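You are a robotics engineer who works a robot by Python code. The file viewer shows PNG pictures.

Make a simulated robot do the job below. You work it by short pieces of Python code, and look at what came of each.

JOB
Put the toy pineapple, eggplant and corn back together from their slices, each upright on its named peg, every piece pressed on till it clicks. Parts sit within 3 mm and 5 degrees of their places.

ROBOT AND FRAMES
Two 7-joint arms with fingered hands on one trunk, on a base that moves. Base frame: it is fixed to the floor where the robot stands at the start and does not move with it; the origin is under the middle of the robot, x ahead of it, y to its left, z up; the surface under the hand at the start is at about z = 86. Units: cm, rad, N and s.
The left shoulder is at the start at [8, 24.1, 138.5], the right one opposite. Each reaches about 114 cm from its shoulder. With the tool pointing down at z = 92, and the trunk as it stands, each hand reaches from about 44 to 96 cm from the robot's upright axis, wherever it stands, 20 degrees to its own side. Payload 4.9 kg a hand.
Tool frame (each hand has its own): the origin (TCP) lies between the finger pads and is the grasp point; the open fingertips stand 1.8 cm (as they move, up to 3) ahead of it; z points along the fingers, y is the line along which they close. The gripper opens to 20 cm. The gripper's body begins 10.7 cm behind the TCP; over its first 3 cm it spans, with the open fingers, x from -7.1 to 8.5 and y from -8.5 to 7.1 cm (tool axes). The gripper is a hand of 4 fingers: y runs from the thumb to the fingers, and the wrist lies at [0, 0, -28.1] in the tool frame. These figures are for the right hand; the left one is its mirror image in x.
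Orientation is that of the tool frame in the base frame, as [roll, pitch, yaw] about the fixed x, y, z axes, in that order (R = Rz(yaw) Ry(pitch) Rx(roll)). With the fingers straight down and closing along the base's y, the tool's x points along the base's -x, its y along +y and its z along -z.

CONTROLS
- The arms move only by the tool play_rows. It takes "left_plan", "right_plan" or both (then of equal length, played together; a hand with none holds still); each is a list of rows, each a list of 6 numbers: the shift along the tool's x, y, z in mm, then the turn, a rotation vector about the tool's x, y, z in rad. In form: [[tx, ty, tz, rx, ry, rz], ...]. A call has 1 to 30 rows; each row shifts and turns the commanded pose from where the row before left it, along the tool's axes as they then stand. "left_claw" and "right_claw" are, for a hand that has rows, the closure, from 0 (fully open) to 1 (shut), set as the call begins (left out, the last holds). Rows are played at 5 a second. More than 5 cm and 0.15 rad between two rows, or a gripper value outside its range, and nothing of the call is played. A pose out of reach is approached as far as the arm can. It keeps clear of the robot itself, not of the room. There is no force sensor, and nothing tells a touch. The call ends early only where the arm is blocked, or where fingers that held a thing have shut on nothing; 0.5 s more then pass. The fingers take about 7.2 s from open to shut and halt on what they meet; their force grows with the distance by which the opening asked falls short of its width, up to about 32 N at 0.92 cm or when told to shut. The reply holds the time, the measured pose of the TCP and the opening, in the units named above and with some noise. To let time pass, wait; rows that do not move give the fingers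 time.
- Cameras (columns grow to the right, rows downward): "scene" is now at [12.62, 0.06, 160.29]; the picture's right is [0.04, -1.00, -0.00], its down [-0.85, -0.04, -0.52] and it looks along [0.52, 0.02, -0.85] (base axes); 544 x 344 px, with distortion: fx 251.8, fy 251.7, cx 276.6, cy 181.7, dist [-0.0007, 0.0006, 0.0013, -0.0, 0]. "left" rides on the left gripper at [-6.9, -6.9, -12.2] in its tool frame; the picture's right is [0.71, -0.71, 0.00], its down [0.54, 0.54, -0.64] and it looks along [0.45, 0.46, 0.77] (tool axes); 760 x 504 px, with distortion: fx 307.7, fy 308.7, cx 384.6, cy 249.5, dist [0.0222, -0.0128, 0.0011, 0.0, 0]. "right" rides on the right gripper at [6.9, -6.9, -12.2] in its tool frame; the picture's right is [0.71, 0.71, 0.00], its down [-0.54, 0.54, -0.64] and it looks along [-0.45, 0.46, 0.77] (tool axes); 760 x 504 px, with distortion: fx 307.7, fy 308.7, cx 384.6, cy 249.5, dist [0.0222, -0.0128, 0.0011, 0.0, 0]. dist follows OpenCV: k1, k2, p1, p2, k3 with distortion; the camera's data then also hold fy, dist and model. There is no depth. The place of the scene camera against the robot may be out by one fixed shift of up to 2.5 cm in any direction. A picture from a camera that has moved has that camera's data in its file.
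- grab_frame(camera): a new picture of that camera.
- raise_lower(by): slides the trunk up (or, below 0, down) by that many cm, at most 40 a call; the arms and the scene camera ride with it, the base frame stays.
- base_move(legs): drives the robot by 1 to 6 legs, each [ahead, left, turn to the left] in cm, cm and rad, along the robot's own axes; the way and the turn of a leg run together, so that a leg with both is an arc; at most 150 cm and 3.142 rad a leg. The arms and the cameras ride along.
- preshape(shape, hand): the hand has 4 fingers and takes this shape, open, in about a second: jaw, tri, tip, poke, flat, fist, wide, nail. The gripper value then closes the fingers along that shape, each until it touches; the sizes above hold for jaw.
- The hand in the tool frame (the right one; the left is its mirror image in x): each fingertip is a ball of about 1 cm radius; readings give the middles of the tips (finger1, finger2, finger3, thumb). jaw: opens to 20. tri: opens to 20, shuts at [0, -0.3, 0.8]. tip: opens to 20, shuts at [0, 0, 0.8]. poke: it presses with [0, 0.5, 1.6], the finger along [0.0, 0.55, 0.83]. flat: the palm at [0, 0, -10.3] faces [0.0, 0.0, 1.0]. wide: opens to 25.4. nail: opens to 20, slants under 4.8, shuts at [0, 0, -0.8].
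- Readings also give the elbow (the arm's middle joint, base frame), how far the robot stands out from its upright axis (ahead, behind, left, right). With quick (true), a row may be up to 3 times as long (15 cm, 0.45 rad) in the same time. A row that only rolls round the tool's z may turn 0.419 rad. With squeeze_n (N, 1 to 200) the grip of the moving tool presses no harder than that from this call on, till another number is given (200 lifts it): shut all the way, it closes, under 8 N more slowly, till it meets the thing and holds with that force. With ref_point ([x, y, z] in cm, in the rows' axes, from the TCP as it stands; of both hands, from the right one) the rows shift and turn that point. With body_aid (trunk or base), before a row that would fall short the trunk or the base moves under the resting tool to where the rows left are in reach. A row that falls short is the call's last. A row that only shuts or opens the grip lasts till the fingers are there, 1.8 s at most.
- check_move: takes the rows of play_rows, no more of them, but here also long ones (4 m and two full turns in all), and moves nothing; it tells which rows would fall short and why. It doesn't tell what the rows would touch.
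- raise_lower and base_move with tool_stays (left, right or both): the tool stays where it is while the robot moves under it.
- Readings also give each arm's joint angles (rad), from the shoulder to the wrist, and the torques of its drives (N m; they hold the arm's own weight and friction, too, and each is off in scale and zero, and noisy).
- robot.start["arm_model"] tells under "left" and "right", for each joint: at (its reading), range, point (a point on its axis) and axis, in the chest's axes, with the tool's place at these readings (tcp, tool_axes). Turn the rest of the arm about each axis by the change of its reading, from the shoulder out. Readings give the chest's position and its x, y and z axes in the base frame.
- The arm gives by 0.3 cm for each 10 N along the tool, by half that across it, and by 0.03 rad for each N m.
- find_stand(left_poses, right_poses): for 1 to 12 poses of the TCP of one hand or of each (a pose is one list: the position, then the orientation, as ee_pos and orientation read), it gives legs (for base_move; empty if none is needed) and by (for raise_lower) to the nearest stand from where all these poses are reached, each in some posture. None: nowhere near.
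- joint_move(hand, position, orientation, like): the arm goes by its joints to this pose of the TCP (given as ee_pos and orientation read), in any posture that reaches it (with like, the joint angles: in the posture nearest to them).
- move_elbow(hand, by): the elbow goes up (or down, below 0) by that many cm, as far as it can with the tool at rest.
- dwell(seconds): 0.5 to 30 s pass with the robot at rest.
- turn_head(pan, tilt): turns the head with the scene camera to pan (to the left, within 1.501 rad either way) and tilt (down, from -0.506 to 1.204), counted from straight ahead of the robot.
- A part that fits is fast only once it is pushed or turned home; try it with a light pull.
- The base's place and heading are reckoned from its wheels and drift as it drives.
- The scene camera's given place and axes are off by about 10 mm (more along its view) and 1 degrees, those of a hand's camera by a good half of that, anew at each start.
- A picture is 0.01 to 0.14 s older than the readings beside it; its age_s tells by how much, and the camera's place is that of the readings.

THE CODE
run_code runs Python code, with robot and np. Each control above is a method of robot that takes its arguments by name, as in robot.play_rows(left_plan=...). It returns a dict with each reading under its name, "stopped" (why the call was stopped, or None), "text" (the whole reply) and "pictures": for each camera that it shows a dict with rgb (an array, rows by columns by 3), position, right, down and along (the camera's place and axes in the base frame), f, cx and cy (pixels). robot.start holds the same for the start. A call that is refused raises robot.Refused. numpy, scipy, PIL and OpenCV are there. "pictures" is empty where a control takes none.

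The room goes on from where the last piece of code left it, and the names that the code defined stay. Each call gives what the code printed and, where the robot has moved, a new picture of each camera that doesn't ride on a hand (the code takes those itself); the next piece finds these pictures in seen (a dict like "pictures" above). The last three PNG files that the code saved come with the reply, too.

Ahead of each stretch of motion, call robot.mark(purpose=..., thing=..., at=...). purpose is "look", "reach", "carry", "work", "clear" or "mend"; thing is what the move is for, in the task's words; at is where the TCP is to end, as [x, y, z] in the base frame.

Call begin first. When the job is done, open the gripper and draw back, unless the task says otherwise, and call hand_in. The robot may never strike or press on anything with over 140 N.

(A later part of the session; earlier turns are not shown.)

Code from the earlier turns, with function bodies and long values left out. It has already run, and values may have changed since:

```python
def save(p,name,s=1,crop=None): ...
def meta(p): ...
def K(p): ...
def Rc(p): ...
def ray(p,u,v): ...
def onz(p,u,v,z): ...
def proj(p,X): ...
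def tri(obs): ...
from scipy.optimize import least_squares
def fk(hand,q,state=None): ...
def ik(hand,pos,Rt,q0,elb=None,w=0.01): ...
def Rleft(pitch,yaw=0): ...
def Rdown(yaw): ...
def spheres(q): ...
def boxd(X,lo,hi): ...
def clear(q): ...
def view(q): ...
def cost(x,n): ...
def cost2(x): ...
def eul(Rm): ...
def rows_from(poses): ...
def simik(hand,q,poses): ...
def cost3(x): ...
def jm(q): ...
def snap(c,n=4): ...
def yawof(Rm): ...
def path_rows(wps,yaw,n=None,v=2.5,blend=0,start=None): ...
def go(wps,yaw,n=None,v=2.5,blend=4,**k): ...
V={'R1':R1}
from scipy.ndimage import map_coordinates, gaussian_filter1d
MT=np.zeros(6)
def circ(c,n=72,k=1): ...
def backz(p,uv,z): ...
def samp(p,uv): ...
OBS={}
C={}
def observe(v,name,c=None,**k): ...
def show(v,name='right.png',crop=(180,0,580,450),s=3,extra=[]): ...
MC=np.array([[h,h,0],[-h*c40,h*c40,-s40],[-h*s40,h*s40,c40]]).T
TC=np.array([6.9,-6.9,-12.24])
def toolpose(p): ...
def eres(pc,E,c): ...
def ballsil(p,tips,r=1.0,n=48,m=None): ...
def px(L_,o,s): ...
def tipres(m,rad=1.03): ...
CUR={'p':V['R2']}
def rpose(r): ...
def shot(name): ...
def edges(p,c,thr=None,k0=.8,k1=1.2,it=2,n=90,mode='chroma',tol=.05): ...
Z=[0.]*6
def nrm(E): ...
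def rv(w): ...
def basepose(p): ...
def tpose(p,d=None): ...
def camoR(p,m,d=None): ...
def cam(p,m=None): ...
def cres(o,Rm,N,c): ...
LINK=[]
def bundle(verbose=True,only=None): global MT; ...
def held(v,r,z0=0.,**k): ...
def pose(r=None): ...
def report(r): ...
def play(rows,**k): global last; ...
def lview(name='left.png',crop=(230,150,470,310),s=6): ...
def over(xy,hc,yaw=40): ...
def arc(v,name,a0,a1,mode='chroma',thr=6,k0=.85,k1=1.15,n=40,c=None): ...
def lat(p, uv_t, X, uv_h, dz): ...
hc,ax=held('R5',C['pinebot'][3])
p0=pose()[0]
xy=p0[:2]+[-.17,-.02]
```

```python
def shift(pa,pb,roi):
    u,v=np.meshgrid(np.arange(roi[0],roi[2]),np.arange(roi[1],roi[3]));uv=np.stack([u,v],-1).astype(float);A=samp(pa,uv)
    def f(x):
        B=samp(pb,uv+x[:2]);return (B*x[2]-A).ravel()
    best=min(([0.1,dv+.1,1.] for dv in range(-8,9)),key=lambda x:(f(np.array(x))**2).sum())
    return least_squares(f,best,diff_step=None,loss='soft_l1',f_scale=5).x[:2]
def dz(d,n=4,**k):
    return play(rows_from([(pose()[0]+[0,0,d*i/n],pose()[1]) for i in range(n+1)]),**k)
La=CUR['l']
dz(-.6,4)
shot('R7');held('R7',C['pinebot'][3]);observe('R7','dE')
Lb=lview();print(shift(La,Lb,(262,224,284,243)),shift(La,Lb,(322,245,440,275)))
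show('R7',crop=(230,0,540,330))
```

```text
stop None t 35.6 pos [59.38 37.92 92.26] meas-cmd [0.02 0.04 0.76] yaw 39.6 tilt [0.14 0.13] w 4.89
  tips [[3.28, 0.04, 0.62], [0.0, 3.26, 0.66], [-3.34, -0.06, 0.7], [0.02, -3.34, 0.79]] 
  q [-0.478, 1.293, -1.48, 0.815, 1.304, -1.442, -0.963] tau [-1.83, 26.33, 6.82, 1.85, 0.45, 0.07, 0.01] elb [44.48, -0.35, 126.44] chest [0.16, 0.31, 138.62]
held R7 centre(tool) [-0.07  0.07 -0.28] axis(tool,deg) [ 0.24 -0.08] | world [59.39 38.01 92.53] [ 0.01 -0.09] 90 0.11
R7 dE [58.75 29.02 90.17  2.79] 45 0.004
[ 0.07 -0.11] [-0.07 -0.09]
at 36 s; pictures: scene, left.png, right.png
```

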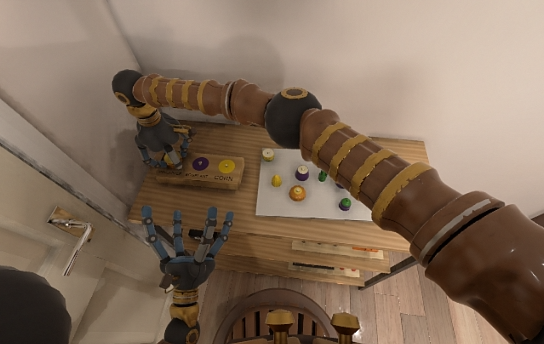

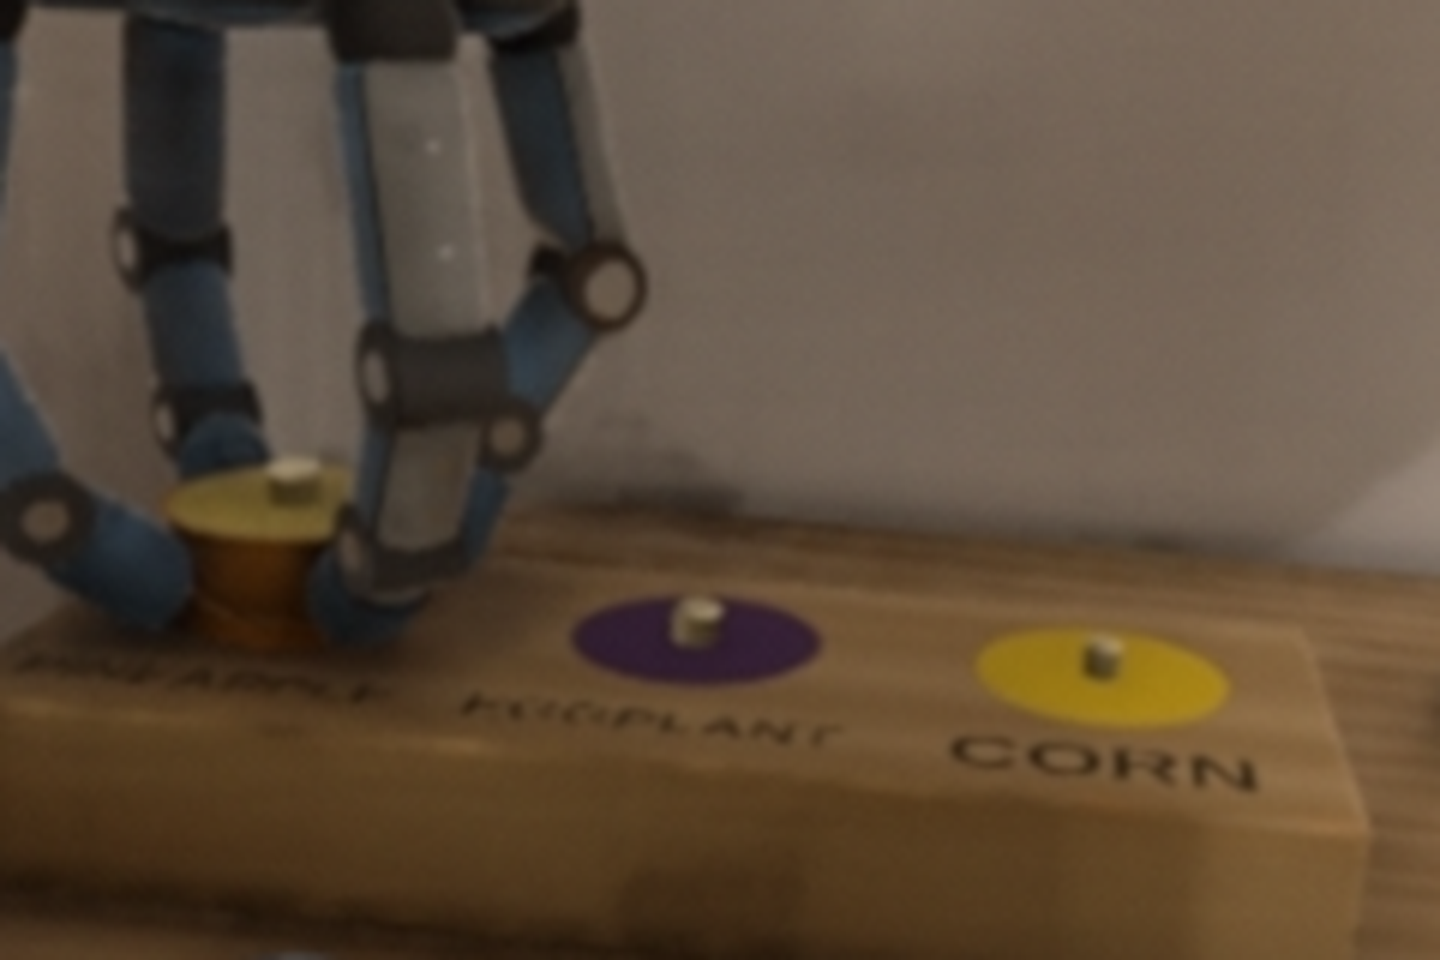

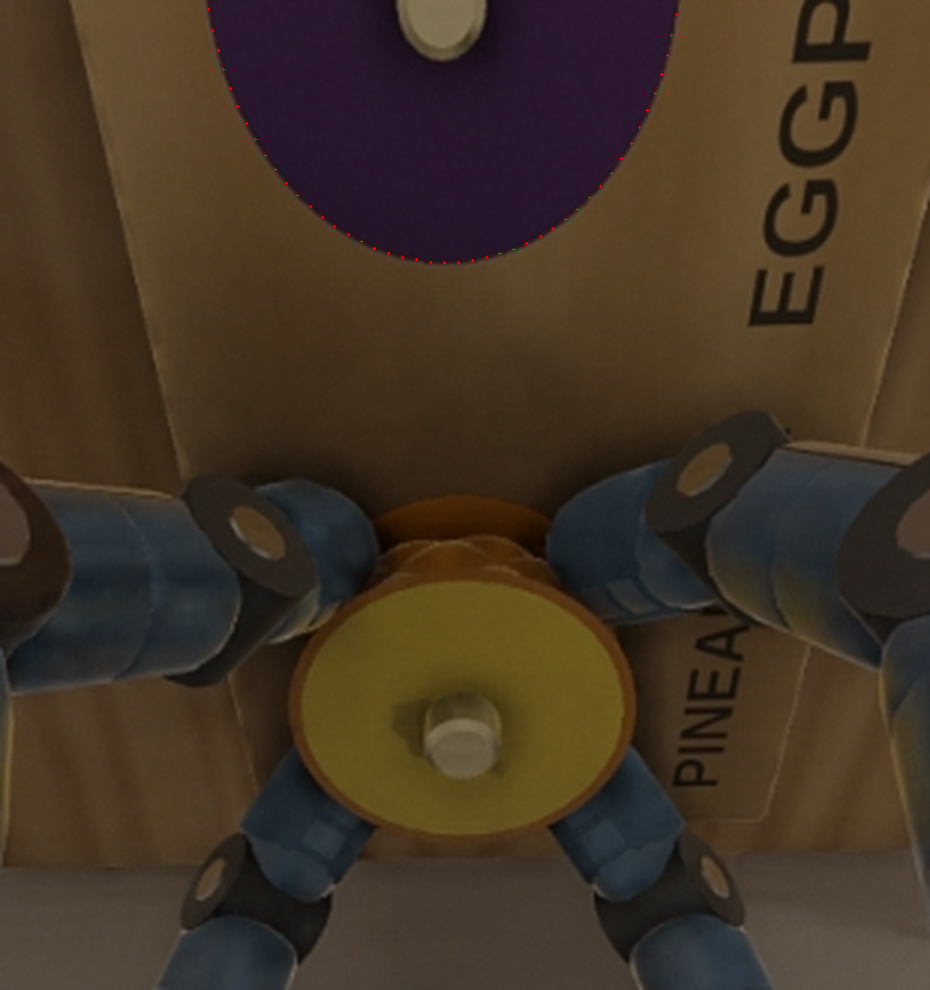

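```python
bundle(only=['dC','dE','dP','pinebot'])
def lineedge(p,A,B,nvec,n=25):
    pc=cam(p);E=[]
    for s in np.linspace(0,1,n):
        X=np.array(A)*(1-s)+np.array(B)*s;a,b=proj(pc,[X-nvec,X+nvec]);m=60;uv=a+(b-a)*np.linspace(0,1,m)[:,None]
        if uv.min()<1 or uv[:,0].max()>758 or uv[:,1].max()>502: continue
        col=samp(p,uv);q=col[:,2]/col[:,0]
        if not(.75<q[:8].mean()<1.05 and q[-8:].mean()<.6): continue
        g=gaussian_filter1d(col[:,2],2,order=1);i=g.argmin()
        if 3<i<m-4: E.append(uv[i]+(uv[1]-uv[0])*.5*(g[i-1]-g[i+1])/(g[i-1]-2*g[i]+g[i+1]))
    return np.array(E)
EL={v:lineedge(V[v],[43,9.4,86.9],[68,9,86.9],np.array([0,1.2,0])) for v in ['R1','R2','R3']}
EF={v:lineedge(V[v],[41.9,-20,86.9],[42.1,8,86.9],np.array([-.7,0,0])) for v in ['R1','R2','R3']}
EB={v:lineedge(V[v],[68.7,-28,86.9],[69.1,8,86.9],np.array([.9,0,0])) for v in ['R1','R2','R3']}
for z in [86.6,86.8,87,87.2]:
    o=[]
    for v,E in EL.items(): X=backz(cam(V[v]),E,z);o.append(np.median(X[:,1]+.02*(X[:,0]-55)))
    for EE in (EF,EB):
        for v,E in EE.items():
            if len(E): X=backz(cam(V[v]),E,z);o.append(np.median(X[:,0]-.012*(X[:,1]+10)))
            else: o.append(np.nan)
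    print(z,np.array(o))
print({v:len(E) for v,E in EL.items()},{v:len(E) for v,E in EF.items()},{v:len(E) for v,E in EB.items()})
p=snap('left',6);p['rgb']=np.clip(p['rgb']*1.8,0,255);save(p,'a.png',14,(240,215,320,275))
```

```text
res ('R4', 'dC') 0.38
mount [-0.04  0.28  0.44] [-0.14  0.28  0.29] sd [0.05 0.05 0.09] [0.1 0.1 0.1] tip rms 0.038
view corr {'R4': [-0.05, 0.01, 0.0], 'R5': [0.04, -0.02, 0.01], 'R6': [-0.03, 0.02, 0.0], 'R7': [0.04, -0.01, -0.01]}
dC [58.16 20.03 90.18  2.76] [0.05 0.07 0.09] 2
dE [58.79 29.01 90.18  2.78] [0.04 0.07 0.09] 4
dP [59.42 37.99 90.18  2.79] [0.05 0.08 0.09] 2
pinebot [ 48.87 -11.24  89.29   2.61] [0.05 0.09 0.13] 3
86.6 [ 9.4   9.39  9.6  42.18 42.01 41.98 69.13 69.24 69.41]
86.8 [ 9.17  9.14  9.2  42.26 42.05 42.06 69.06 69.06 69.11]
87 [ 8.95  8.89  8.79 42.33 42.09 42.13 68.99 68.88 68.82]
87.2 [ 8.72  8.65  8.38 42.4  42.13 42.21 68.92 68.7  68.52]
{'R1': 11, 'R2': 13, 'R3': 12} {'R1': 2, 'R2': 16, 'R3': 13} {'R1': 25, 'R2': 13, 'R3': 3}
at 36 s; pictures: a.png
```

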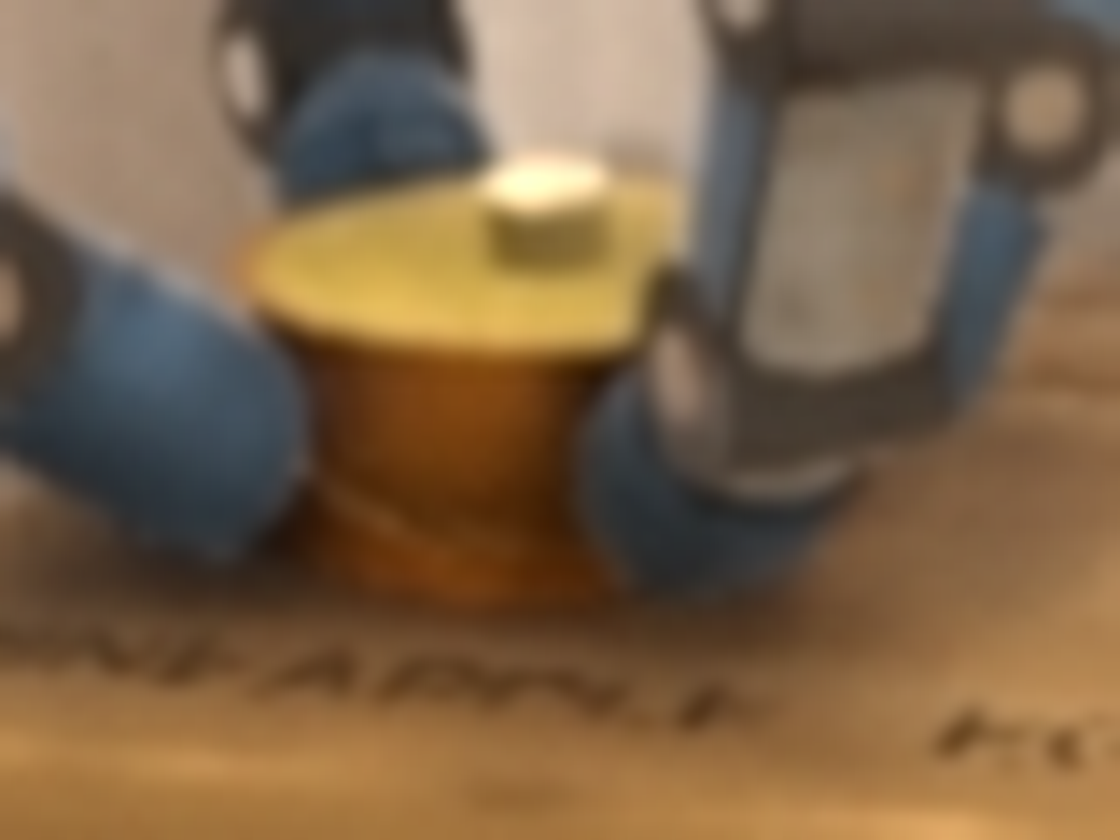

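```python
ZM=86.87
robot.mark(purpose='work',thing='light pull on pineapple bottom slice',at=[59.4,37.9,92.6])
dz(1.12,4)
shot('R8');held('R8',C['pinebot'][3]);observe('R8','dE')
Lc=lview();print(shift(Lb,Lc,(262,224,284,243)),shift(Lb,Lc,(322,245,440,275)))
```

```text
stop None t 36.7 pos [59.32 37.84 92.4 ] meas-cmd [-0.05 -0.04 -0.22] yaw 39.7 tilt [-0.   -0.08] w 4.83
  tips [[3.33, 0.03, 0.78], [0.0, 3.26, 0.66], [-3.34, -0.06, 0.7], [0.02, -3.34, 0.79]] 
  q [-0.471, 1.306, -1.508, 0.833, 1.328, -1.436, -0.953] tau [2.23, 41.22, 11.62, 2.27, 0.02, -0.91, 0.19] elb [44.84, -0.85, 126.99] chest [0.35, 0.44, 138.59]
held R8 centre(tool) [-0.08  0.08 -0.17] axis(tool,deg) [ 0.06 -0.04] | world [59.32 37.95 92.57] [-0.02 -0.14] 90 0.15
R8 dE [58.71 28.95 90.18  2.8 ] 45 0.003
[0.21 0.17] [0.62 0.22]
at 37 s; pictures: scene, left.png
```

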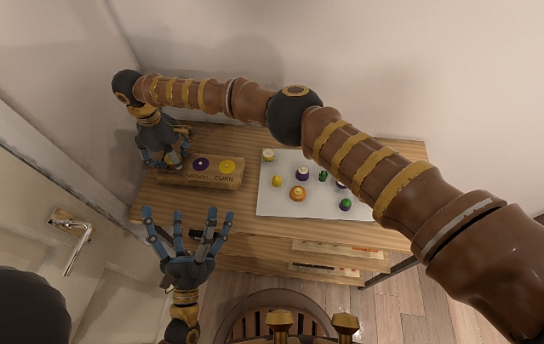

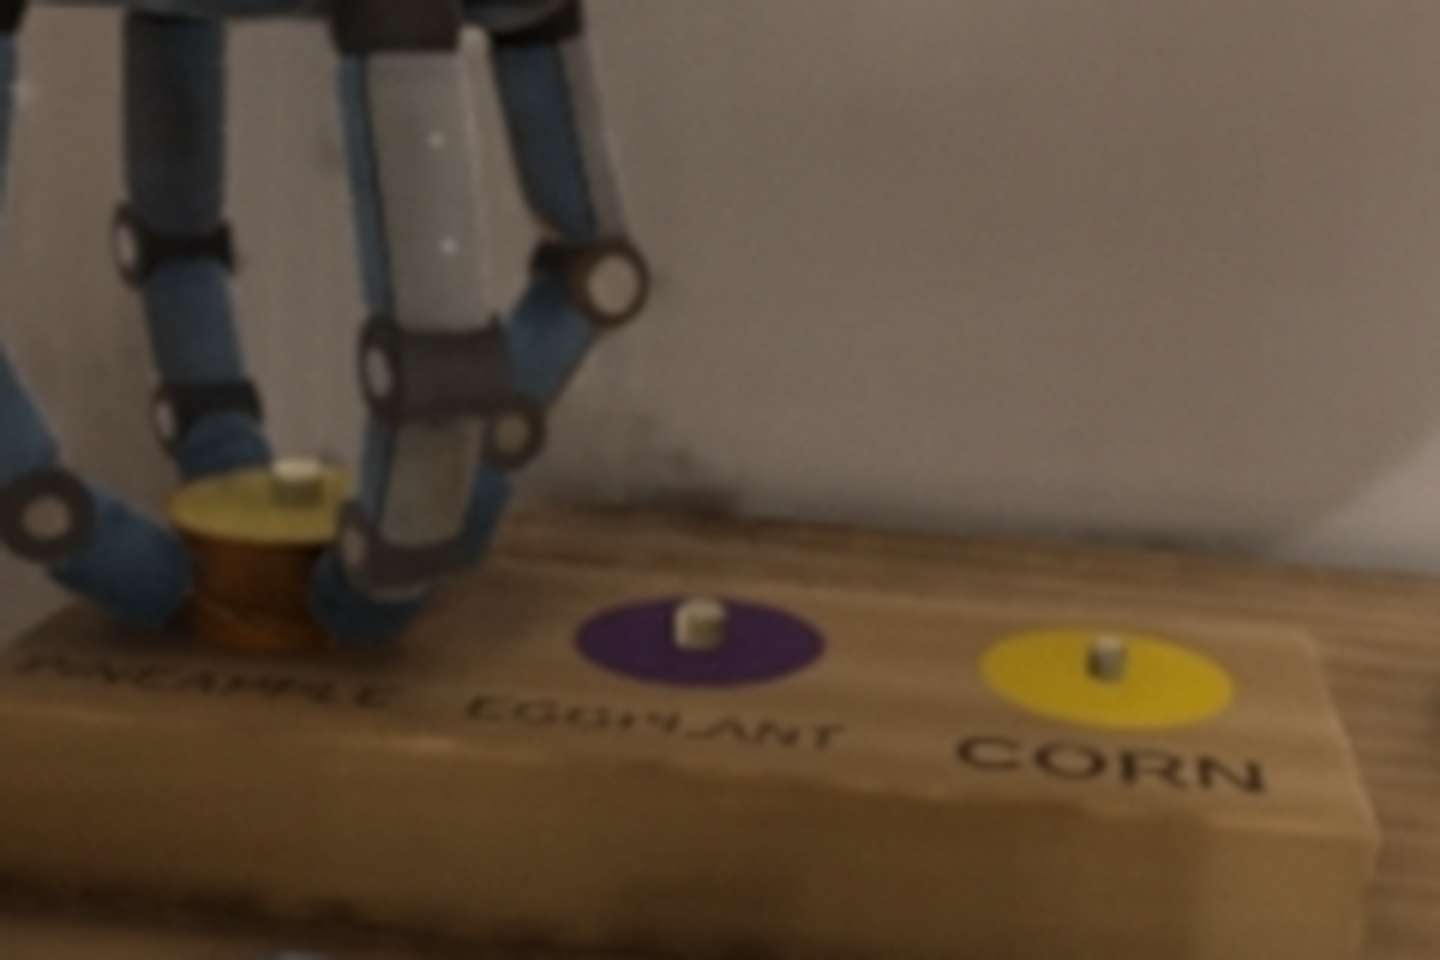

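```python
dz(.16,2)
shot('R9');held('R9',C['pinebot'][3]);observe('R9','dE')
Lc=lview();print(shift(Lb,Lc,(262,224,284,243)),shift(Lb,Lc,(322,245,440,275)))
```

```text
stop None t 37.6 pos [59.26 37.85 92.56] meas-cmd [-0.11 -0.03 -0.22] yaw 39.6 tilt [-0.03  0.  ] w 4.82
  tips [[3.33, 0.03, 0.78], [0.0, 3.26, 0.66], [-3.34, -0.06, 0.7], [0.02, -3.34, 0.79]] 
  q [-0.469, 1.306, -1.506, 0.838, 1.328, -1.438, -0.949] tau [0.14, 43.84, 13.25, 3.42, 0.09, -0.07, 0.26] elb [44.65, -1.06, 127.07] chest [0.35, 0.42, 138.6]
held R9 centre(tool) [-0.05  0.07 -0.16] axis(tool,deg) [-0.19  0.12] | world [59.26 37.94 92.73] [0.04 0.22] 90 0.13
R9 dE [58.66 28.95 90.18  2.81] 45 0.004
[-0.   -0.57] [ 0.84 -0.04]
at 38 s; pictures: scene, left.png
```

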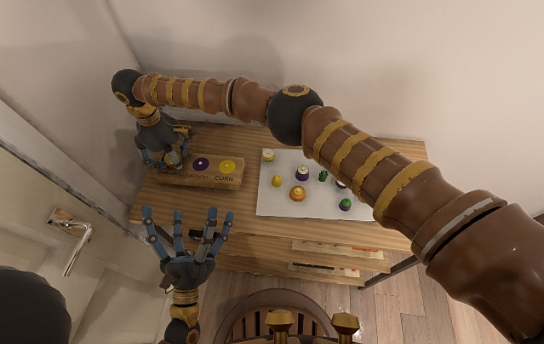

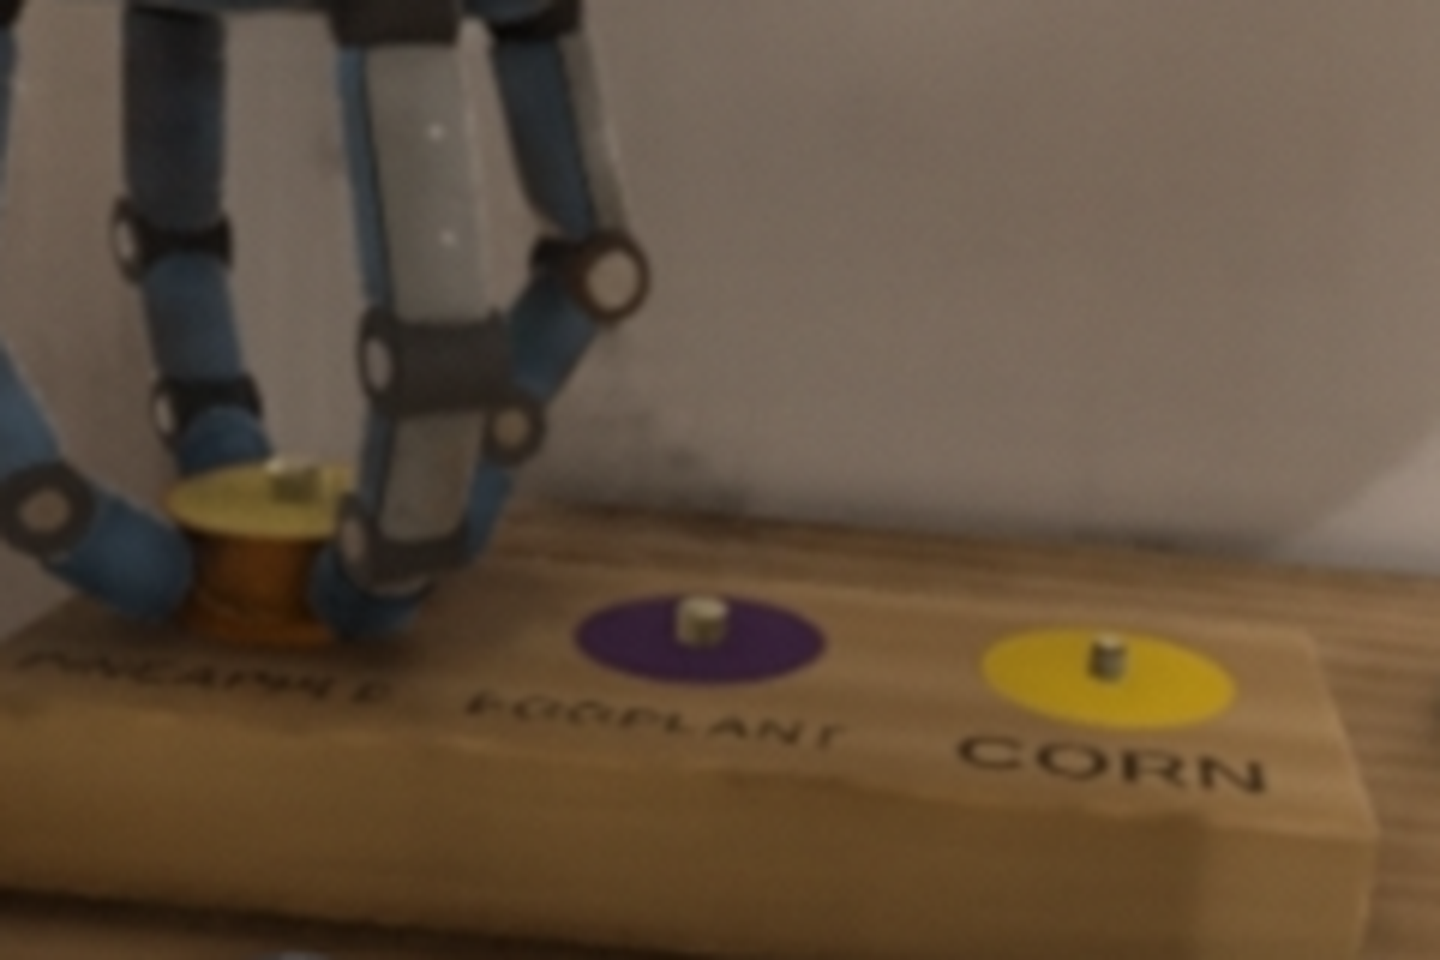

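```python
for n,roi in dict(piece=(258,232,284,243),textP=(232,255,300,270),dE=(322,245,372,268),dC=(390,252,440,275),corner=(300,225,330,240),cornbot=(480,243,518,280)).items(): print(n,shift(Lb,Lc,roi))
for a,b in [('R6','R7'),('R6','R8'),('R6','R9')]:
    print(a,b,'text',shift(V[a],V[b],(475,20,525,112)),'piece',shift(V[a],V[b],(350,262,420,282)),'PINE',shift(V[a],V[b],(450,215,480,266)),'table edge',shift(V[a],V[b],(490,275,535,298)))
```

```text
piece [ 0.63 -0.42]
textP [ 0.52 -0.33]
dE [ 0.71 -0.14]
dC [0.92 0.11]
corner [ 0.21 -0.72]
cornbot [0.29 0.15]
R6 R7 text [0.76 0.13] piece [0.18 0.84] PINE [0.27 0.72] table edge [0.12 0.41]
R6 R8 text [-0.49 -0.31] piece [ 0.06 -0.25] PINE [ 0.04 -0.3 ] table edge [-0.07  0.2 ]
R6 R9 text [-1.17 -1.33] piece [ 0.24 -0.56] PINE [ 0.28 -0.74] table edge [-0.24 -0.48]
at 38 s; pictures: none, as the robot has not moved
```

```python
for k in [('R8','dE'),('R9','dE')]: OBS.pop(k,None)
c1,c2,c3=cam(V['R1']),cam(V['R2']),cam(V['R3'])
print('crown knob',tri([(c1,*px((455,652),(390,0),4)),(c3,*px((100,748),(180,0),3))]))
print('corn tip apex',tri([(c1,*px((768,912),(390,0),4)),(c2,*px((557,1170),(260,110),6)),(c3,*px((497,1205),(180,0),3))]))
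print('egg stem',tri([(c1,390+707/4-.5,175/4-.5),(c2,100+878/3-.5,72/3-.5),(c3,*px((716,115),(180,0),3))]))
print('pinemid peg',tri([(c1,*px((209,698),(390,0),4)),(c2,*px((183,372),(100,0),3))]))
for z in [90,90.3,90.6]:
    X=backz(c1,OBS['R1','pinemid'],z);s=np.linalg.lstsq(np.c_[2*X[:,:2],np.ones(len(X))],(X[:,:2]**2).sum(1),rcond=None)[0];print(z,s[:2],np.sqrt(s[2]+s[0]**2+s[1]**2))
def refit(v,n,z):
    X=backz(cam(V[v]),OBS[v,n],z);s=np.linalg.lstsq(np.c_[2*X[:,:2],np.ones(len(X))],(X[:,:2]**2).sum(1),rcond=None)[0];return np.array([s[0],s[1],z,np.sqrt(s[2]+s[0]**2+s[1]**2)])
show('R2','a.png',(100,50,260,180),8,[circ(refit('R1','pinemid',z)) for z in (89.5,90.5)])
show('R3','b.png',(180,180,400,440),5,[circ(refit('R1','cornbot',z)) for z in (90,)])
```

```text
crown knob (array([ 56.65, -12.67,  90.41]), [0.01, 0.01])
corn tip apex (array([54.27,  2.55, 90.89]), [0.09, 0.1, 0.09])
egg stem (array([ 46.69, -19.17,  91.35]), [0.05, 0.04, 0.03])
pinemid peg (array([ 62.58, -16.52,  90.11]), [0.08, 0.08])
90 [ 62.56 -16.74] 2.567300595073673
90.3 [ 62.5  -16.89] 2.5447649094297504
90.6 [ 62.44 -17.03] 2.522229223786528
at 38 s; pictures: a.png, b.png
```

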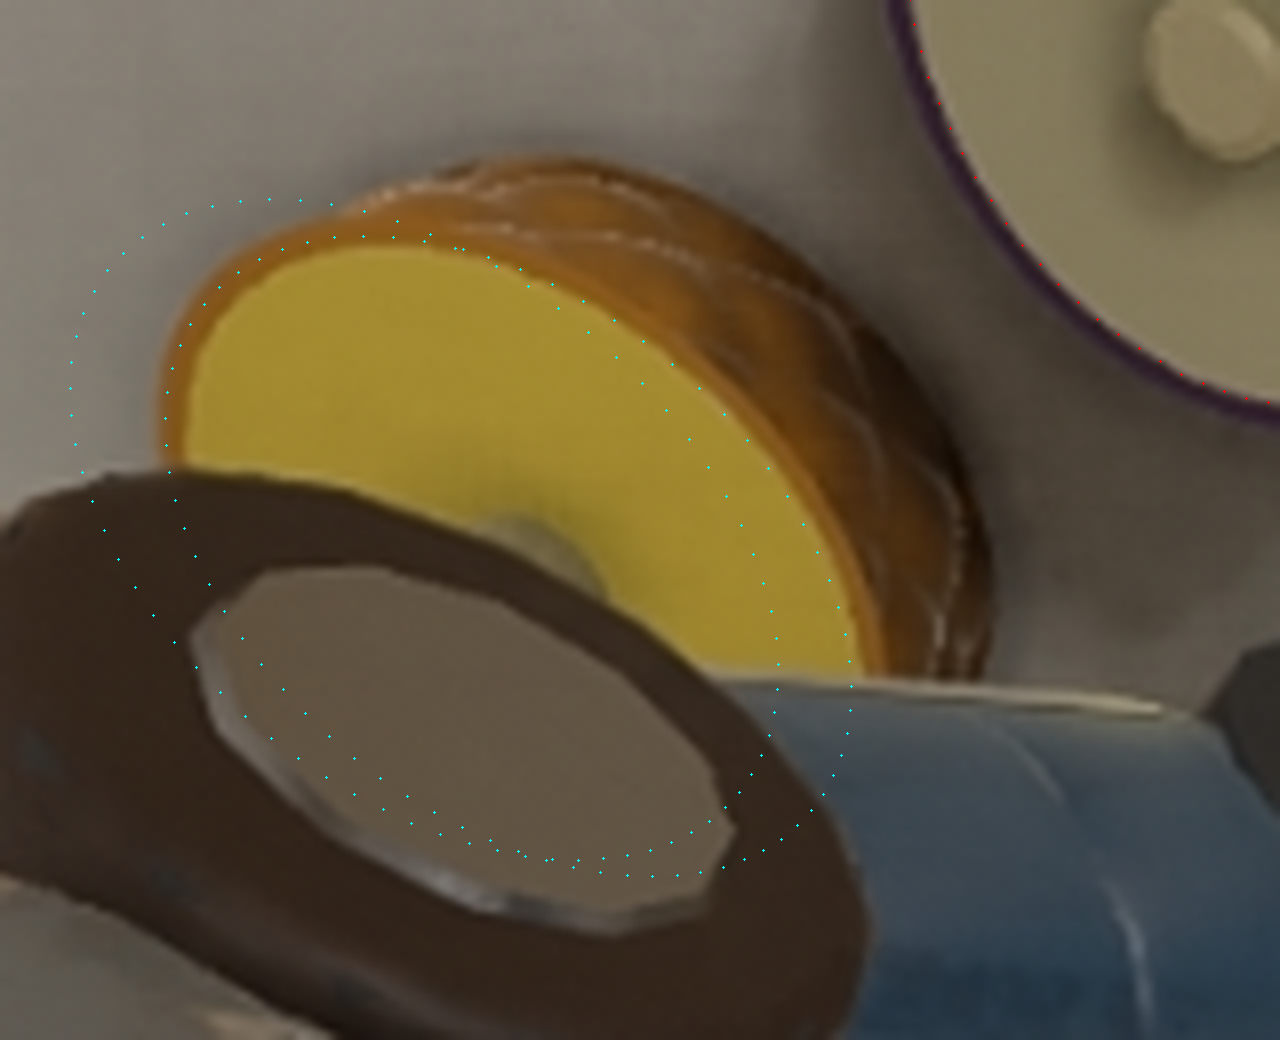

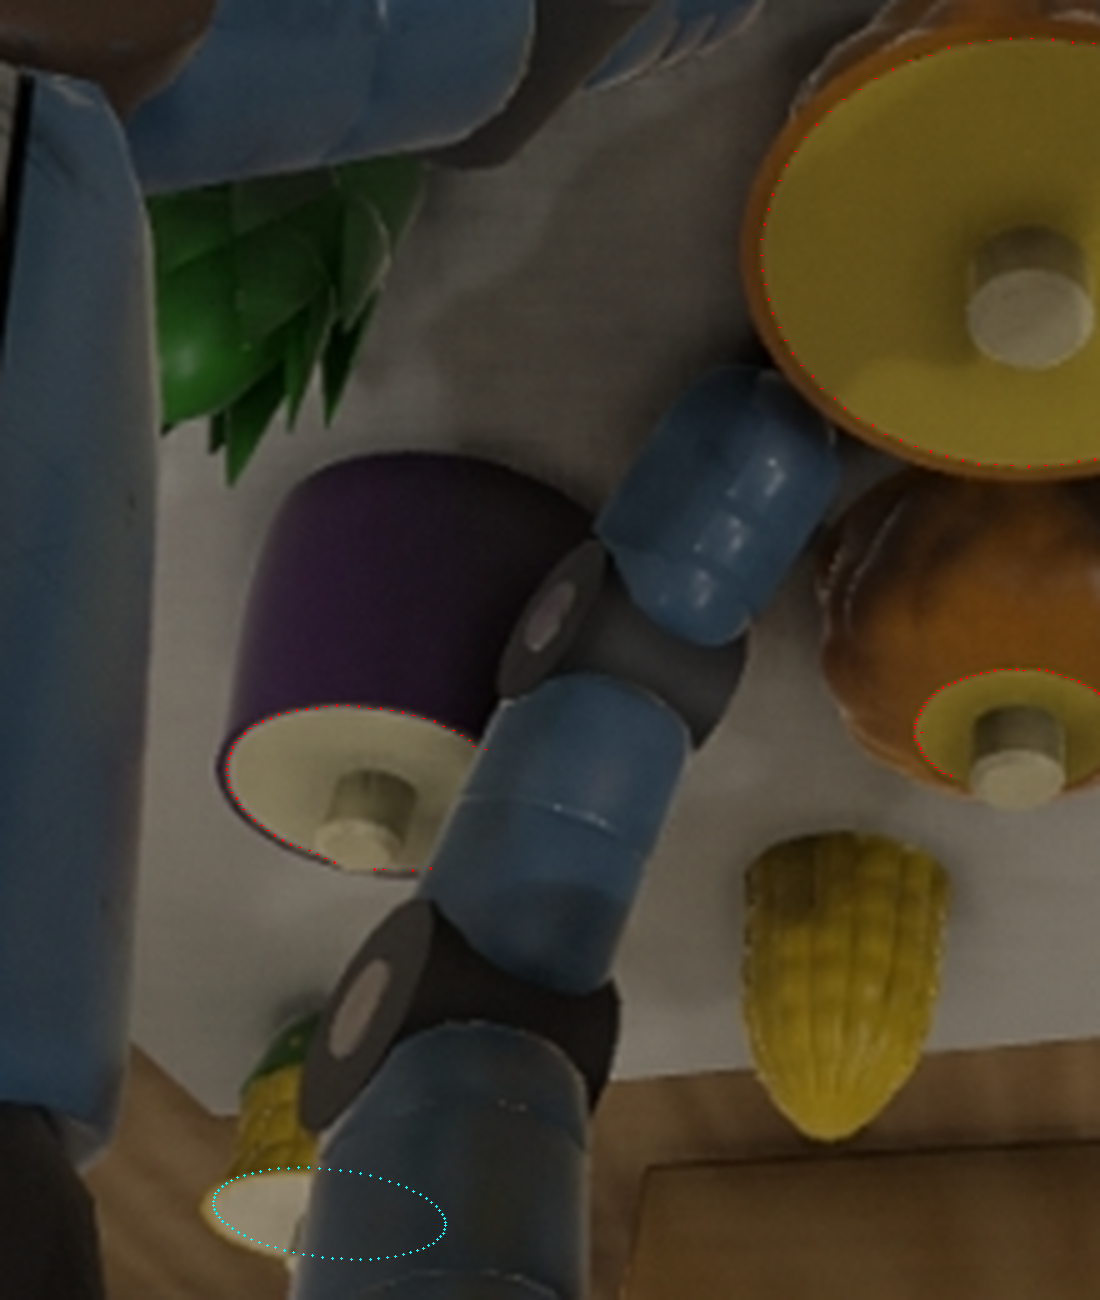

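```python
C['pinemid']=refit('R1','pinemid',89.3);C['cornbot']=refit('R1','cornbot',90.05);C['cornmid']=refit('R1','cornmid',90.1)
print(C['pinemid'],C['cornbot'],C['cornmid'])
OBJ=dict(pinemid=(C['pinemid'][:2],[(0,2.85),(1.2,3.0),(2.43,2.85)]),pinetop=(C['pinetop'][:2],[(0,2.85),(1.2,2.5),(2.43,1.5)]),crown=([56.65,-12.67],[(0,1.4),(3.8,1.7)]),
 eggbot=(C['eggbot'][:2],[(0,1.6),(2,2.65),(3.25,2.55)]),eggmid=(C['eggmid'][:2],[(0,2.55),(3.45,1.87)]),eggtop=([46.69,-19.17],[(0,1.87),(3,1.6),(3.7,.5),(4.5,.4)]),
 cornbot=(C['cornbot'][:2],[(0,1.5),(3.2,2.15)]),cornmid=([49.6,-26],[(0,2.15),(3.3,2.1)]),corntip=([54.27,2.55],[(0,2.05),(2.5,1.6),(4.1,.5)]))
def finger(r):
    sl=np.radians(52-(r-3.3)*5);tip=np.array([r,-.8]);dip=tip+2.5*np.array([np.sin(sl),np.cos(sl)]);pip=np.array([7.6+(r-3.3)*.5,4.2+(r-3.3)*.38])
    return [(*(tip+(dip-tip)*s),1.05+.3*s**2) for s in np.linspace(0,1,5)]+[(*(dip+(pip-dip)*s),1.2) for s in (.3,.6,1)]
def fclear(xy,z,w,yaw,others):
    best=(9,None)
    for n in others:
        c,pr=OBJ[n];pr=np.array(pr);hs=np.linspace(0,pr[-1,0],15);rs=np.interp(hs,pr[:,0],pr[:,1])
        for k in range(4):
            a=np.radians(yaw+90*k)
            for rr,zz,rad in finger(w/2+1):
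                rho=np.linalg.norm(np.array(xy)+rr*np.array([np.cos(a),np.sin(a)])-c);d=np.hypot(np.maximum(rho-rs,0),z+zz-ZM-hs).min()-rad
                if d<best[0]: best=(round(float(d),1),n)
    return best
order=list(OBJ)
for i,(n,z,w) in enumerate(zip(order,[88.95,88.9,89.2,89.8,89.3,89.2,89.7,89.4,89.1],[6.9,6.7,4.6,6.4,6,5,5.4,5.4,5.2])):
    print(n,[(y,fclear(OBJ[n][0],z,w,y,order[i+1:])[0]) for y in range(-10,90,10)])
```

```text
[ 62.7  -16.4   89.3    2.62] [64.45  6.51 90.05  1.96] [ 49.92 -25.95  90.1    1.63]
pinemid [(-10, -0.3), (0, -0.8), (10, -1.3), (20, -1.3), (30, -1.3), (40, -0.7), (50, -1.3), (60, -1.3), (70, -1.3), (80, -0.3)]
pinetop [(-10, -1.3), (0, -1.1), (10, -0.2), (20, 0.8), (30, 0.8), (40, -0.1), (50, -0.9), (60, -1.1), (70, -1.3), (80, -1.3)]
crown [(-10, -1.3), (0, -1.3), (10, -0.9), (20, 0.0), (30, 0.6), (40, -0.3), (50, -1.2), (60, -1.3), (70, -1.3), (80, -1.3)]
eggbot [(-10, -0.1), (0, -0.4), (10, -0.2), (20, 0.3), (30, 0.6), (40, -0.1), (50, -0.5), (60, -0.5), (70, 0.0), (80, -0.1)]
eggmid [(-10, 2.4), (0, 1.5), (10, 0.8), (20, 0.4), (30, 0.4), (40, 0.9), (50, 1.7), (60, 2.6), (70, 3.3), (80, 2.4)]
eggtop [(-10, 0.7), (0, -0.2), (10, -1.0), (20, -1.3), (30, -1.3), (40, -0.7), (50, 0.1), (60, 1.0), (70, 1.6), (80, 0.7)]
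cornbot [(-10, 4.0), (0, 3.2), (10, 2.8), (20, 2.6), (30, 2.7), (40, 3.1), (50, 3.8), (60, 4.6), (70, 4.8), (80, 4.0)]
cornmid [(-10, 9), (0, 9), (10, 9), (20, 9), (30, 9), (40, 9), (50, 9), (60, 9), (70, 9), (80, 9)]
corntip [(-10, 9), (0, 9), (10, 9), (20, 9), (30, 9), (40, 9), (50, 9), (60, 9), (70, 9), (80, 9)]
at 38 s; pictures: none, as the robot has not moved
```

```python
def hub(obs):
    o=TC+MC@MT[:3];Rk=MC@rv(MT[3:])
    def f(x):
        r_,z_,w=x;res=[]
        for k,(u,v) in obs.items():
            X={1:[r_,-w,z_],2:[w,r_,z_],3:[-r_,-w,z_],0:[w,-r_,z_]}[k];d=Rk.T@(np.array(X)-o);res+=list((d[:2]/d[2]-nrm([[u/2-.5,v/2-.5]])[0,:2])*308)
        return res
    s=least_squares(f,[6,-1,1.1]);return s.x,np.abs(s.fun).max().round(1)
print('DIP',hub({1:(1003,260),2:(962,614),3:(567,612)}),hub({0:(559,301),3:(567,612)}))
print('PIP',hub({1:(1189,297),2:(1041,768),3:(497,772)}),hub({0:(318,287),3:(497,772)}))
g=lambda u,v:(u*2/3+360,v*2/3)
print('closed DIP',hub({1:g(857,473),2:g(865,880),3:g(364,880)}),'PIP',hub({1:g(1101,517),2:g(984,1106),3:g(247,1113)}))
o=TC+MC@MT[:3];Rk=MC@rv(MT[3:])
for u,v in [(559,301),(318,287),g(407,530),g(102,507),(522,261),(604,330),(1040,218),(958,288)]:
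    d=Rk@nrm([[u/2-.5,v/2-.5]])[0];print(o+d*(1.1-o[0])/d[0] if u<760 else o+d*(-1.1-o[1])/d[1])
for u,v in [(500,622),(504,655),(488,688),(455,698),(418,695),(400,660)]: print('leaf',backz(c1,[px((u,v),(390,0),4)],90.2)[0,:2]-[56.65,-12.67])
for u,v in [(381,610),(395,580),(425,568),(455,575),(468,592)]: print('base',backz(c1,[px((u,v),(390,0),4)],ZM)[0,:2]-[56.65,-12.67])
```

```text
DIP (array([ 6.79, -1.03,  0.93]), np.float64(2.2)) (array([ 6.1 , -1.73,  1.13]), np.float64(3.9))
PIP (array([ 8.  , -5.03,  1.03]), np.float64(0.3)) (array([ 8.32, -4.91,  0.88]), np.float64(0.7))
closed DIP (array([ 5.31, -1.03,  0.97]), np.float64(0.5)) PIP (array([ 6.95, -4.72,  1.04]), np.float64(0.8))
[ 1.1  -6.11 -1.91]
[ 1.1  -8.25 -5.2 ]
[ 1.1  -4.63 -1.75]
[ 1.1  -7.13 -4.83]
[ 1.1  -6.9  -1.61]
[ 1.1  -5.24 -1.71]
[ 7.6  -1.1  -1.06]
[ 5.95 -1.1  -1.12]
leaf [-1.38  0.26]
leaf [-0.95  1.25]
leaf [-0.08  1.84]
leaf [0.78 1.43]
leaf [1.5  0.55]
leaf [ 1.27 -0.79]
base [ 0.99 -0.68]
base [ 0.16 -1.18]
base [-0.69 -0.85]
base [-1.22 -0.01]
base [-1.22  0.75]
at 38 s; pictures: none, as the robot has not moved
```

```python
def claw(w): return float(1-w/20)
def release_go(w,down,wps,yaw,hold=3,v=3.4,blend=4,n=None):
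    p0,R0=pose();p1=p0+[0,0,-down]
    rows=rows_from([(p0,R0),(p1,R0)])+[Z]*hold
    p2=p1+[0,0,1.0];p3=p1+[0,0,3.0]
    rows+=rows_from([(p1,R0),(p2,R0),(p3,R0)])
    rest=path_rows(wps,yaw,n,v,blend,start=(p3,R0))
    if len(rest)+len(rows)>30: rest=path_rows(wps,yaw,30-len(rows),v,blend,start=(p3,R0))
    return rows,rest
def release(w,down,up=4,hold=3):
    p0,R0=pose();p1=p0+[0,0,-down]
    rows=rows_from([(p0,R0),(p1,R0)])+[Z]*hold+rows_from([(p1+[0,0,up*s],R0) for s in (0,.2,.55,1)])
    return play(rows,right_claw=claw(w))
p0=pose()[0]
robot.mark(purpose='clear',thing='pineapple bottom slice',at=[59.4,37.9,96.4])
release(6.9,.4,4,4)
shot('R10');C['pinebot2']=np.array([59.35,37.95,92.5,2.61]);C['dE2']=C['dE'].copy()
observe('R10','pinebot2');observe('R10','dE2');lview()
robot.mark(purpose='reach',thing='pineapple middle slice',at=[62.7,-16.4,89.1])
go([[60.5,25,98],[62.7,-16.4,97],[62.7,-16.4,93.5]],82,v=3.8,blend=5)
shot('R11')
for n in ['pinemid','pinetop']: observe('R11',n)
for n in ['eggbot','eggmid']: observe('R11',n,mode='raw')
show('R11',crop=(150,0,650,450))
```

```text
stop None t 39.7 pos [59.42 37.85 96.29] meas-cmd [ 0.06 -0.03 -0.09] yaw 39.6 tilt [-0.07  0.09] w 6.91
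  tips [[4.37, -0.05, 0.84], [-0.01, 4.49, 0.81], [-4.41, -0.01, 0.84], [0.07, -4.41, 0.84]] 
  q [-0.449, 1.337, -1.477, 0.887, 1.33, -1.492, -0.929] tau [-0.03, 40.03, 12.06, 2.62, -0.05, -0.25, 0.21] elb [45.57, -1.13, 128.87] chest [0.3, 0.35, 138.58]
R10 pinebot2 [59.37 37.99 92.5   2.61] 85 0.008
R10 dE2 [58.76 28.97 90.18  2.78] 44 0.003
stop None t 44.8 pos [ 62.45 -16.27  93.58] meas-cmd [-0.25  0.13  0.08] yaw 81.7 tilt [-0.15 -0.17] w 6.91
  tips [[4.37, -0.05, 0.84], [-0.01, 4.49, 0.81], [-4.41, -0.01, 0.84], [0.07, -4.41, 0.84]] 
  q [0.778, 1.347, -1.775, 1.883, 1.293, -1.454, -1.852] tau [0.79, 27.58, 16.07, 3.26, -0.08, -0.35, 0.27] elb [41.92, -51.99, 127.88] chest [0.31, -0.01, 138.54]
R11 pinemid [ 62.48 -16.4   89.3    2.61] 84 0.008
R11 pinetop [49.99 -3.95 89.3   1.3 ] 64 0.021
R11 eggbot [ 54.47 -18.97  90.09   2.35] 89 0.015
R11 eggmid [57.66 -5.6  90.32  1.73] 90 0.012
at 45 s; pictures: scene, left.png, right.png
```

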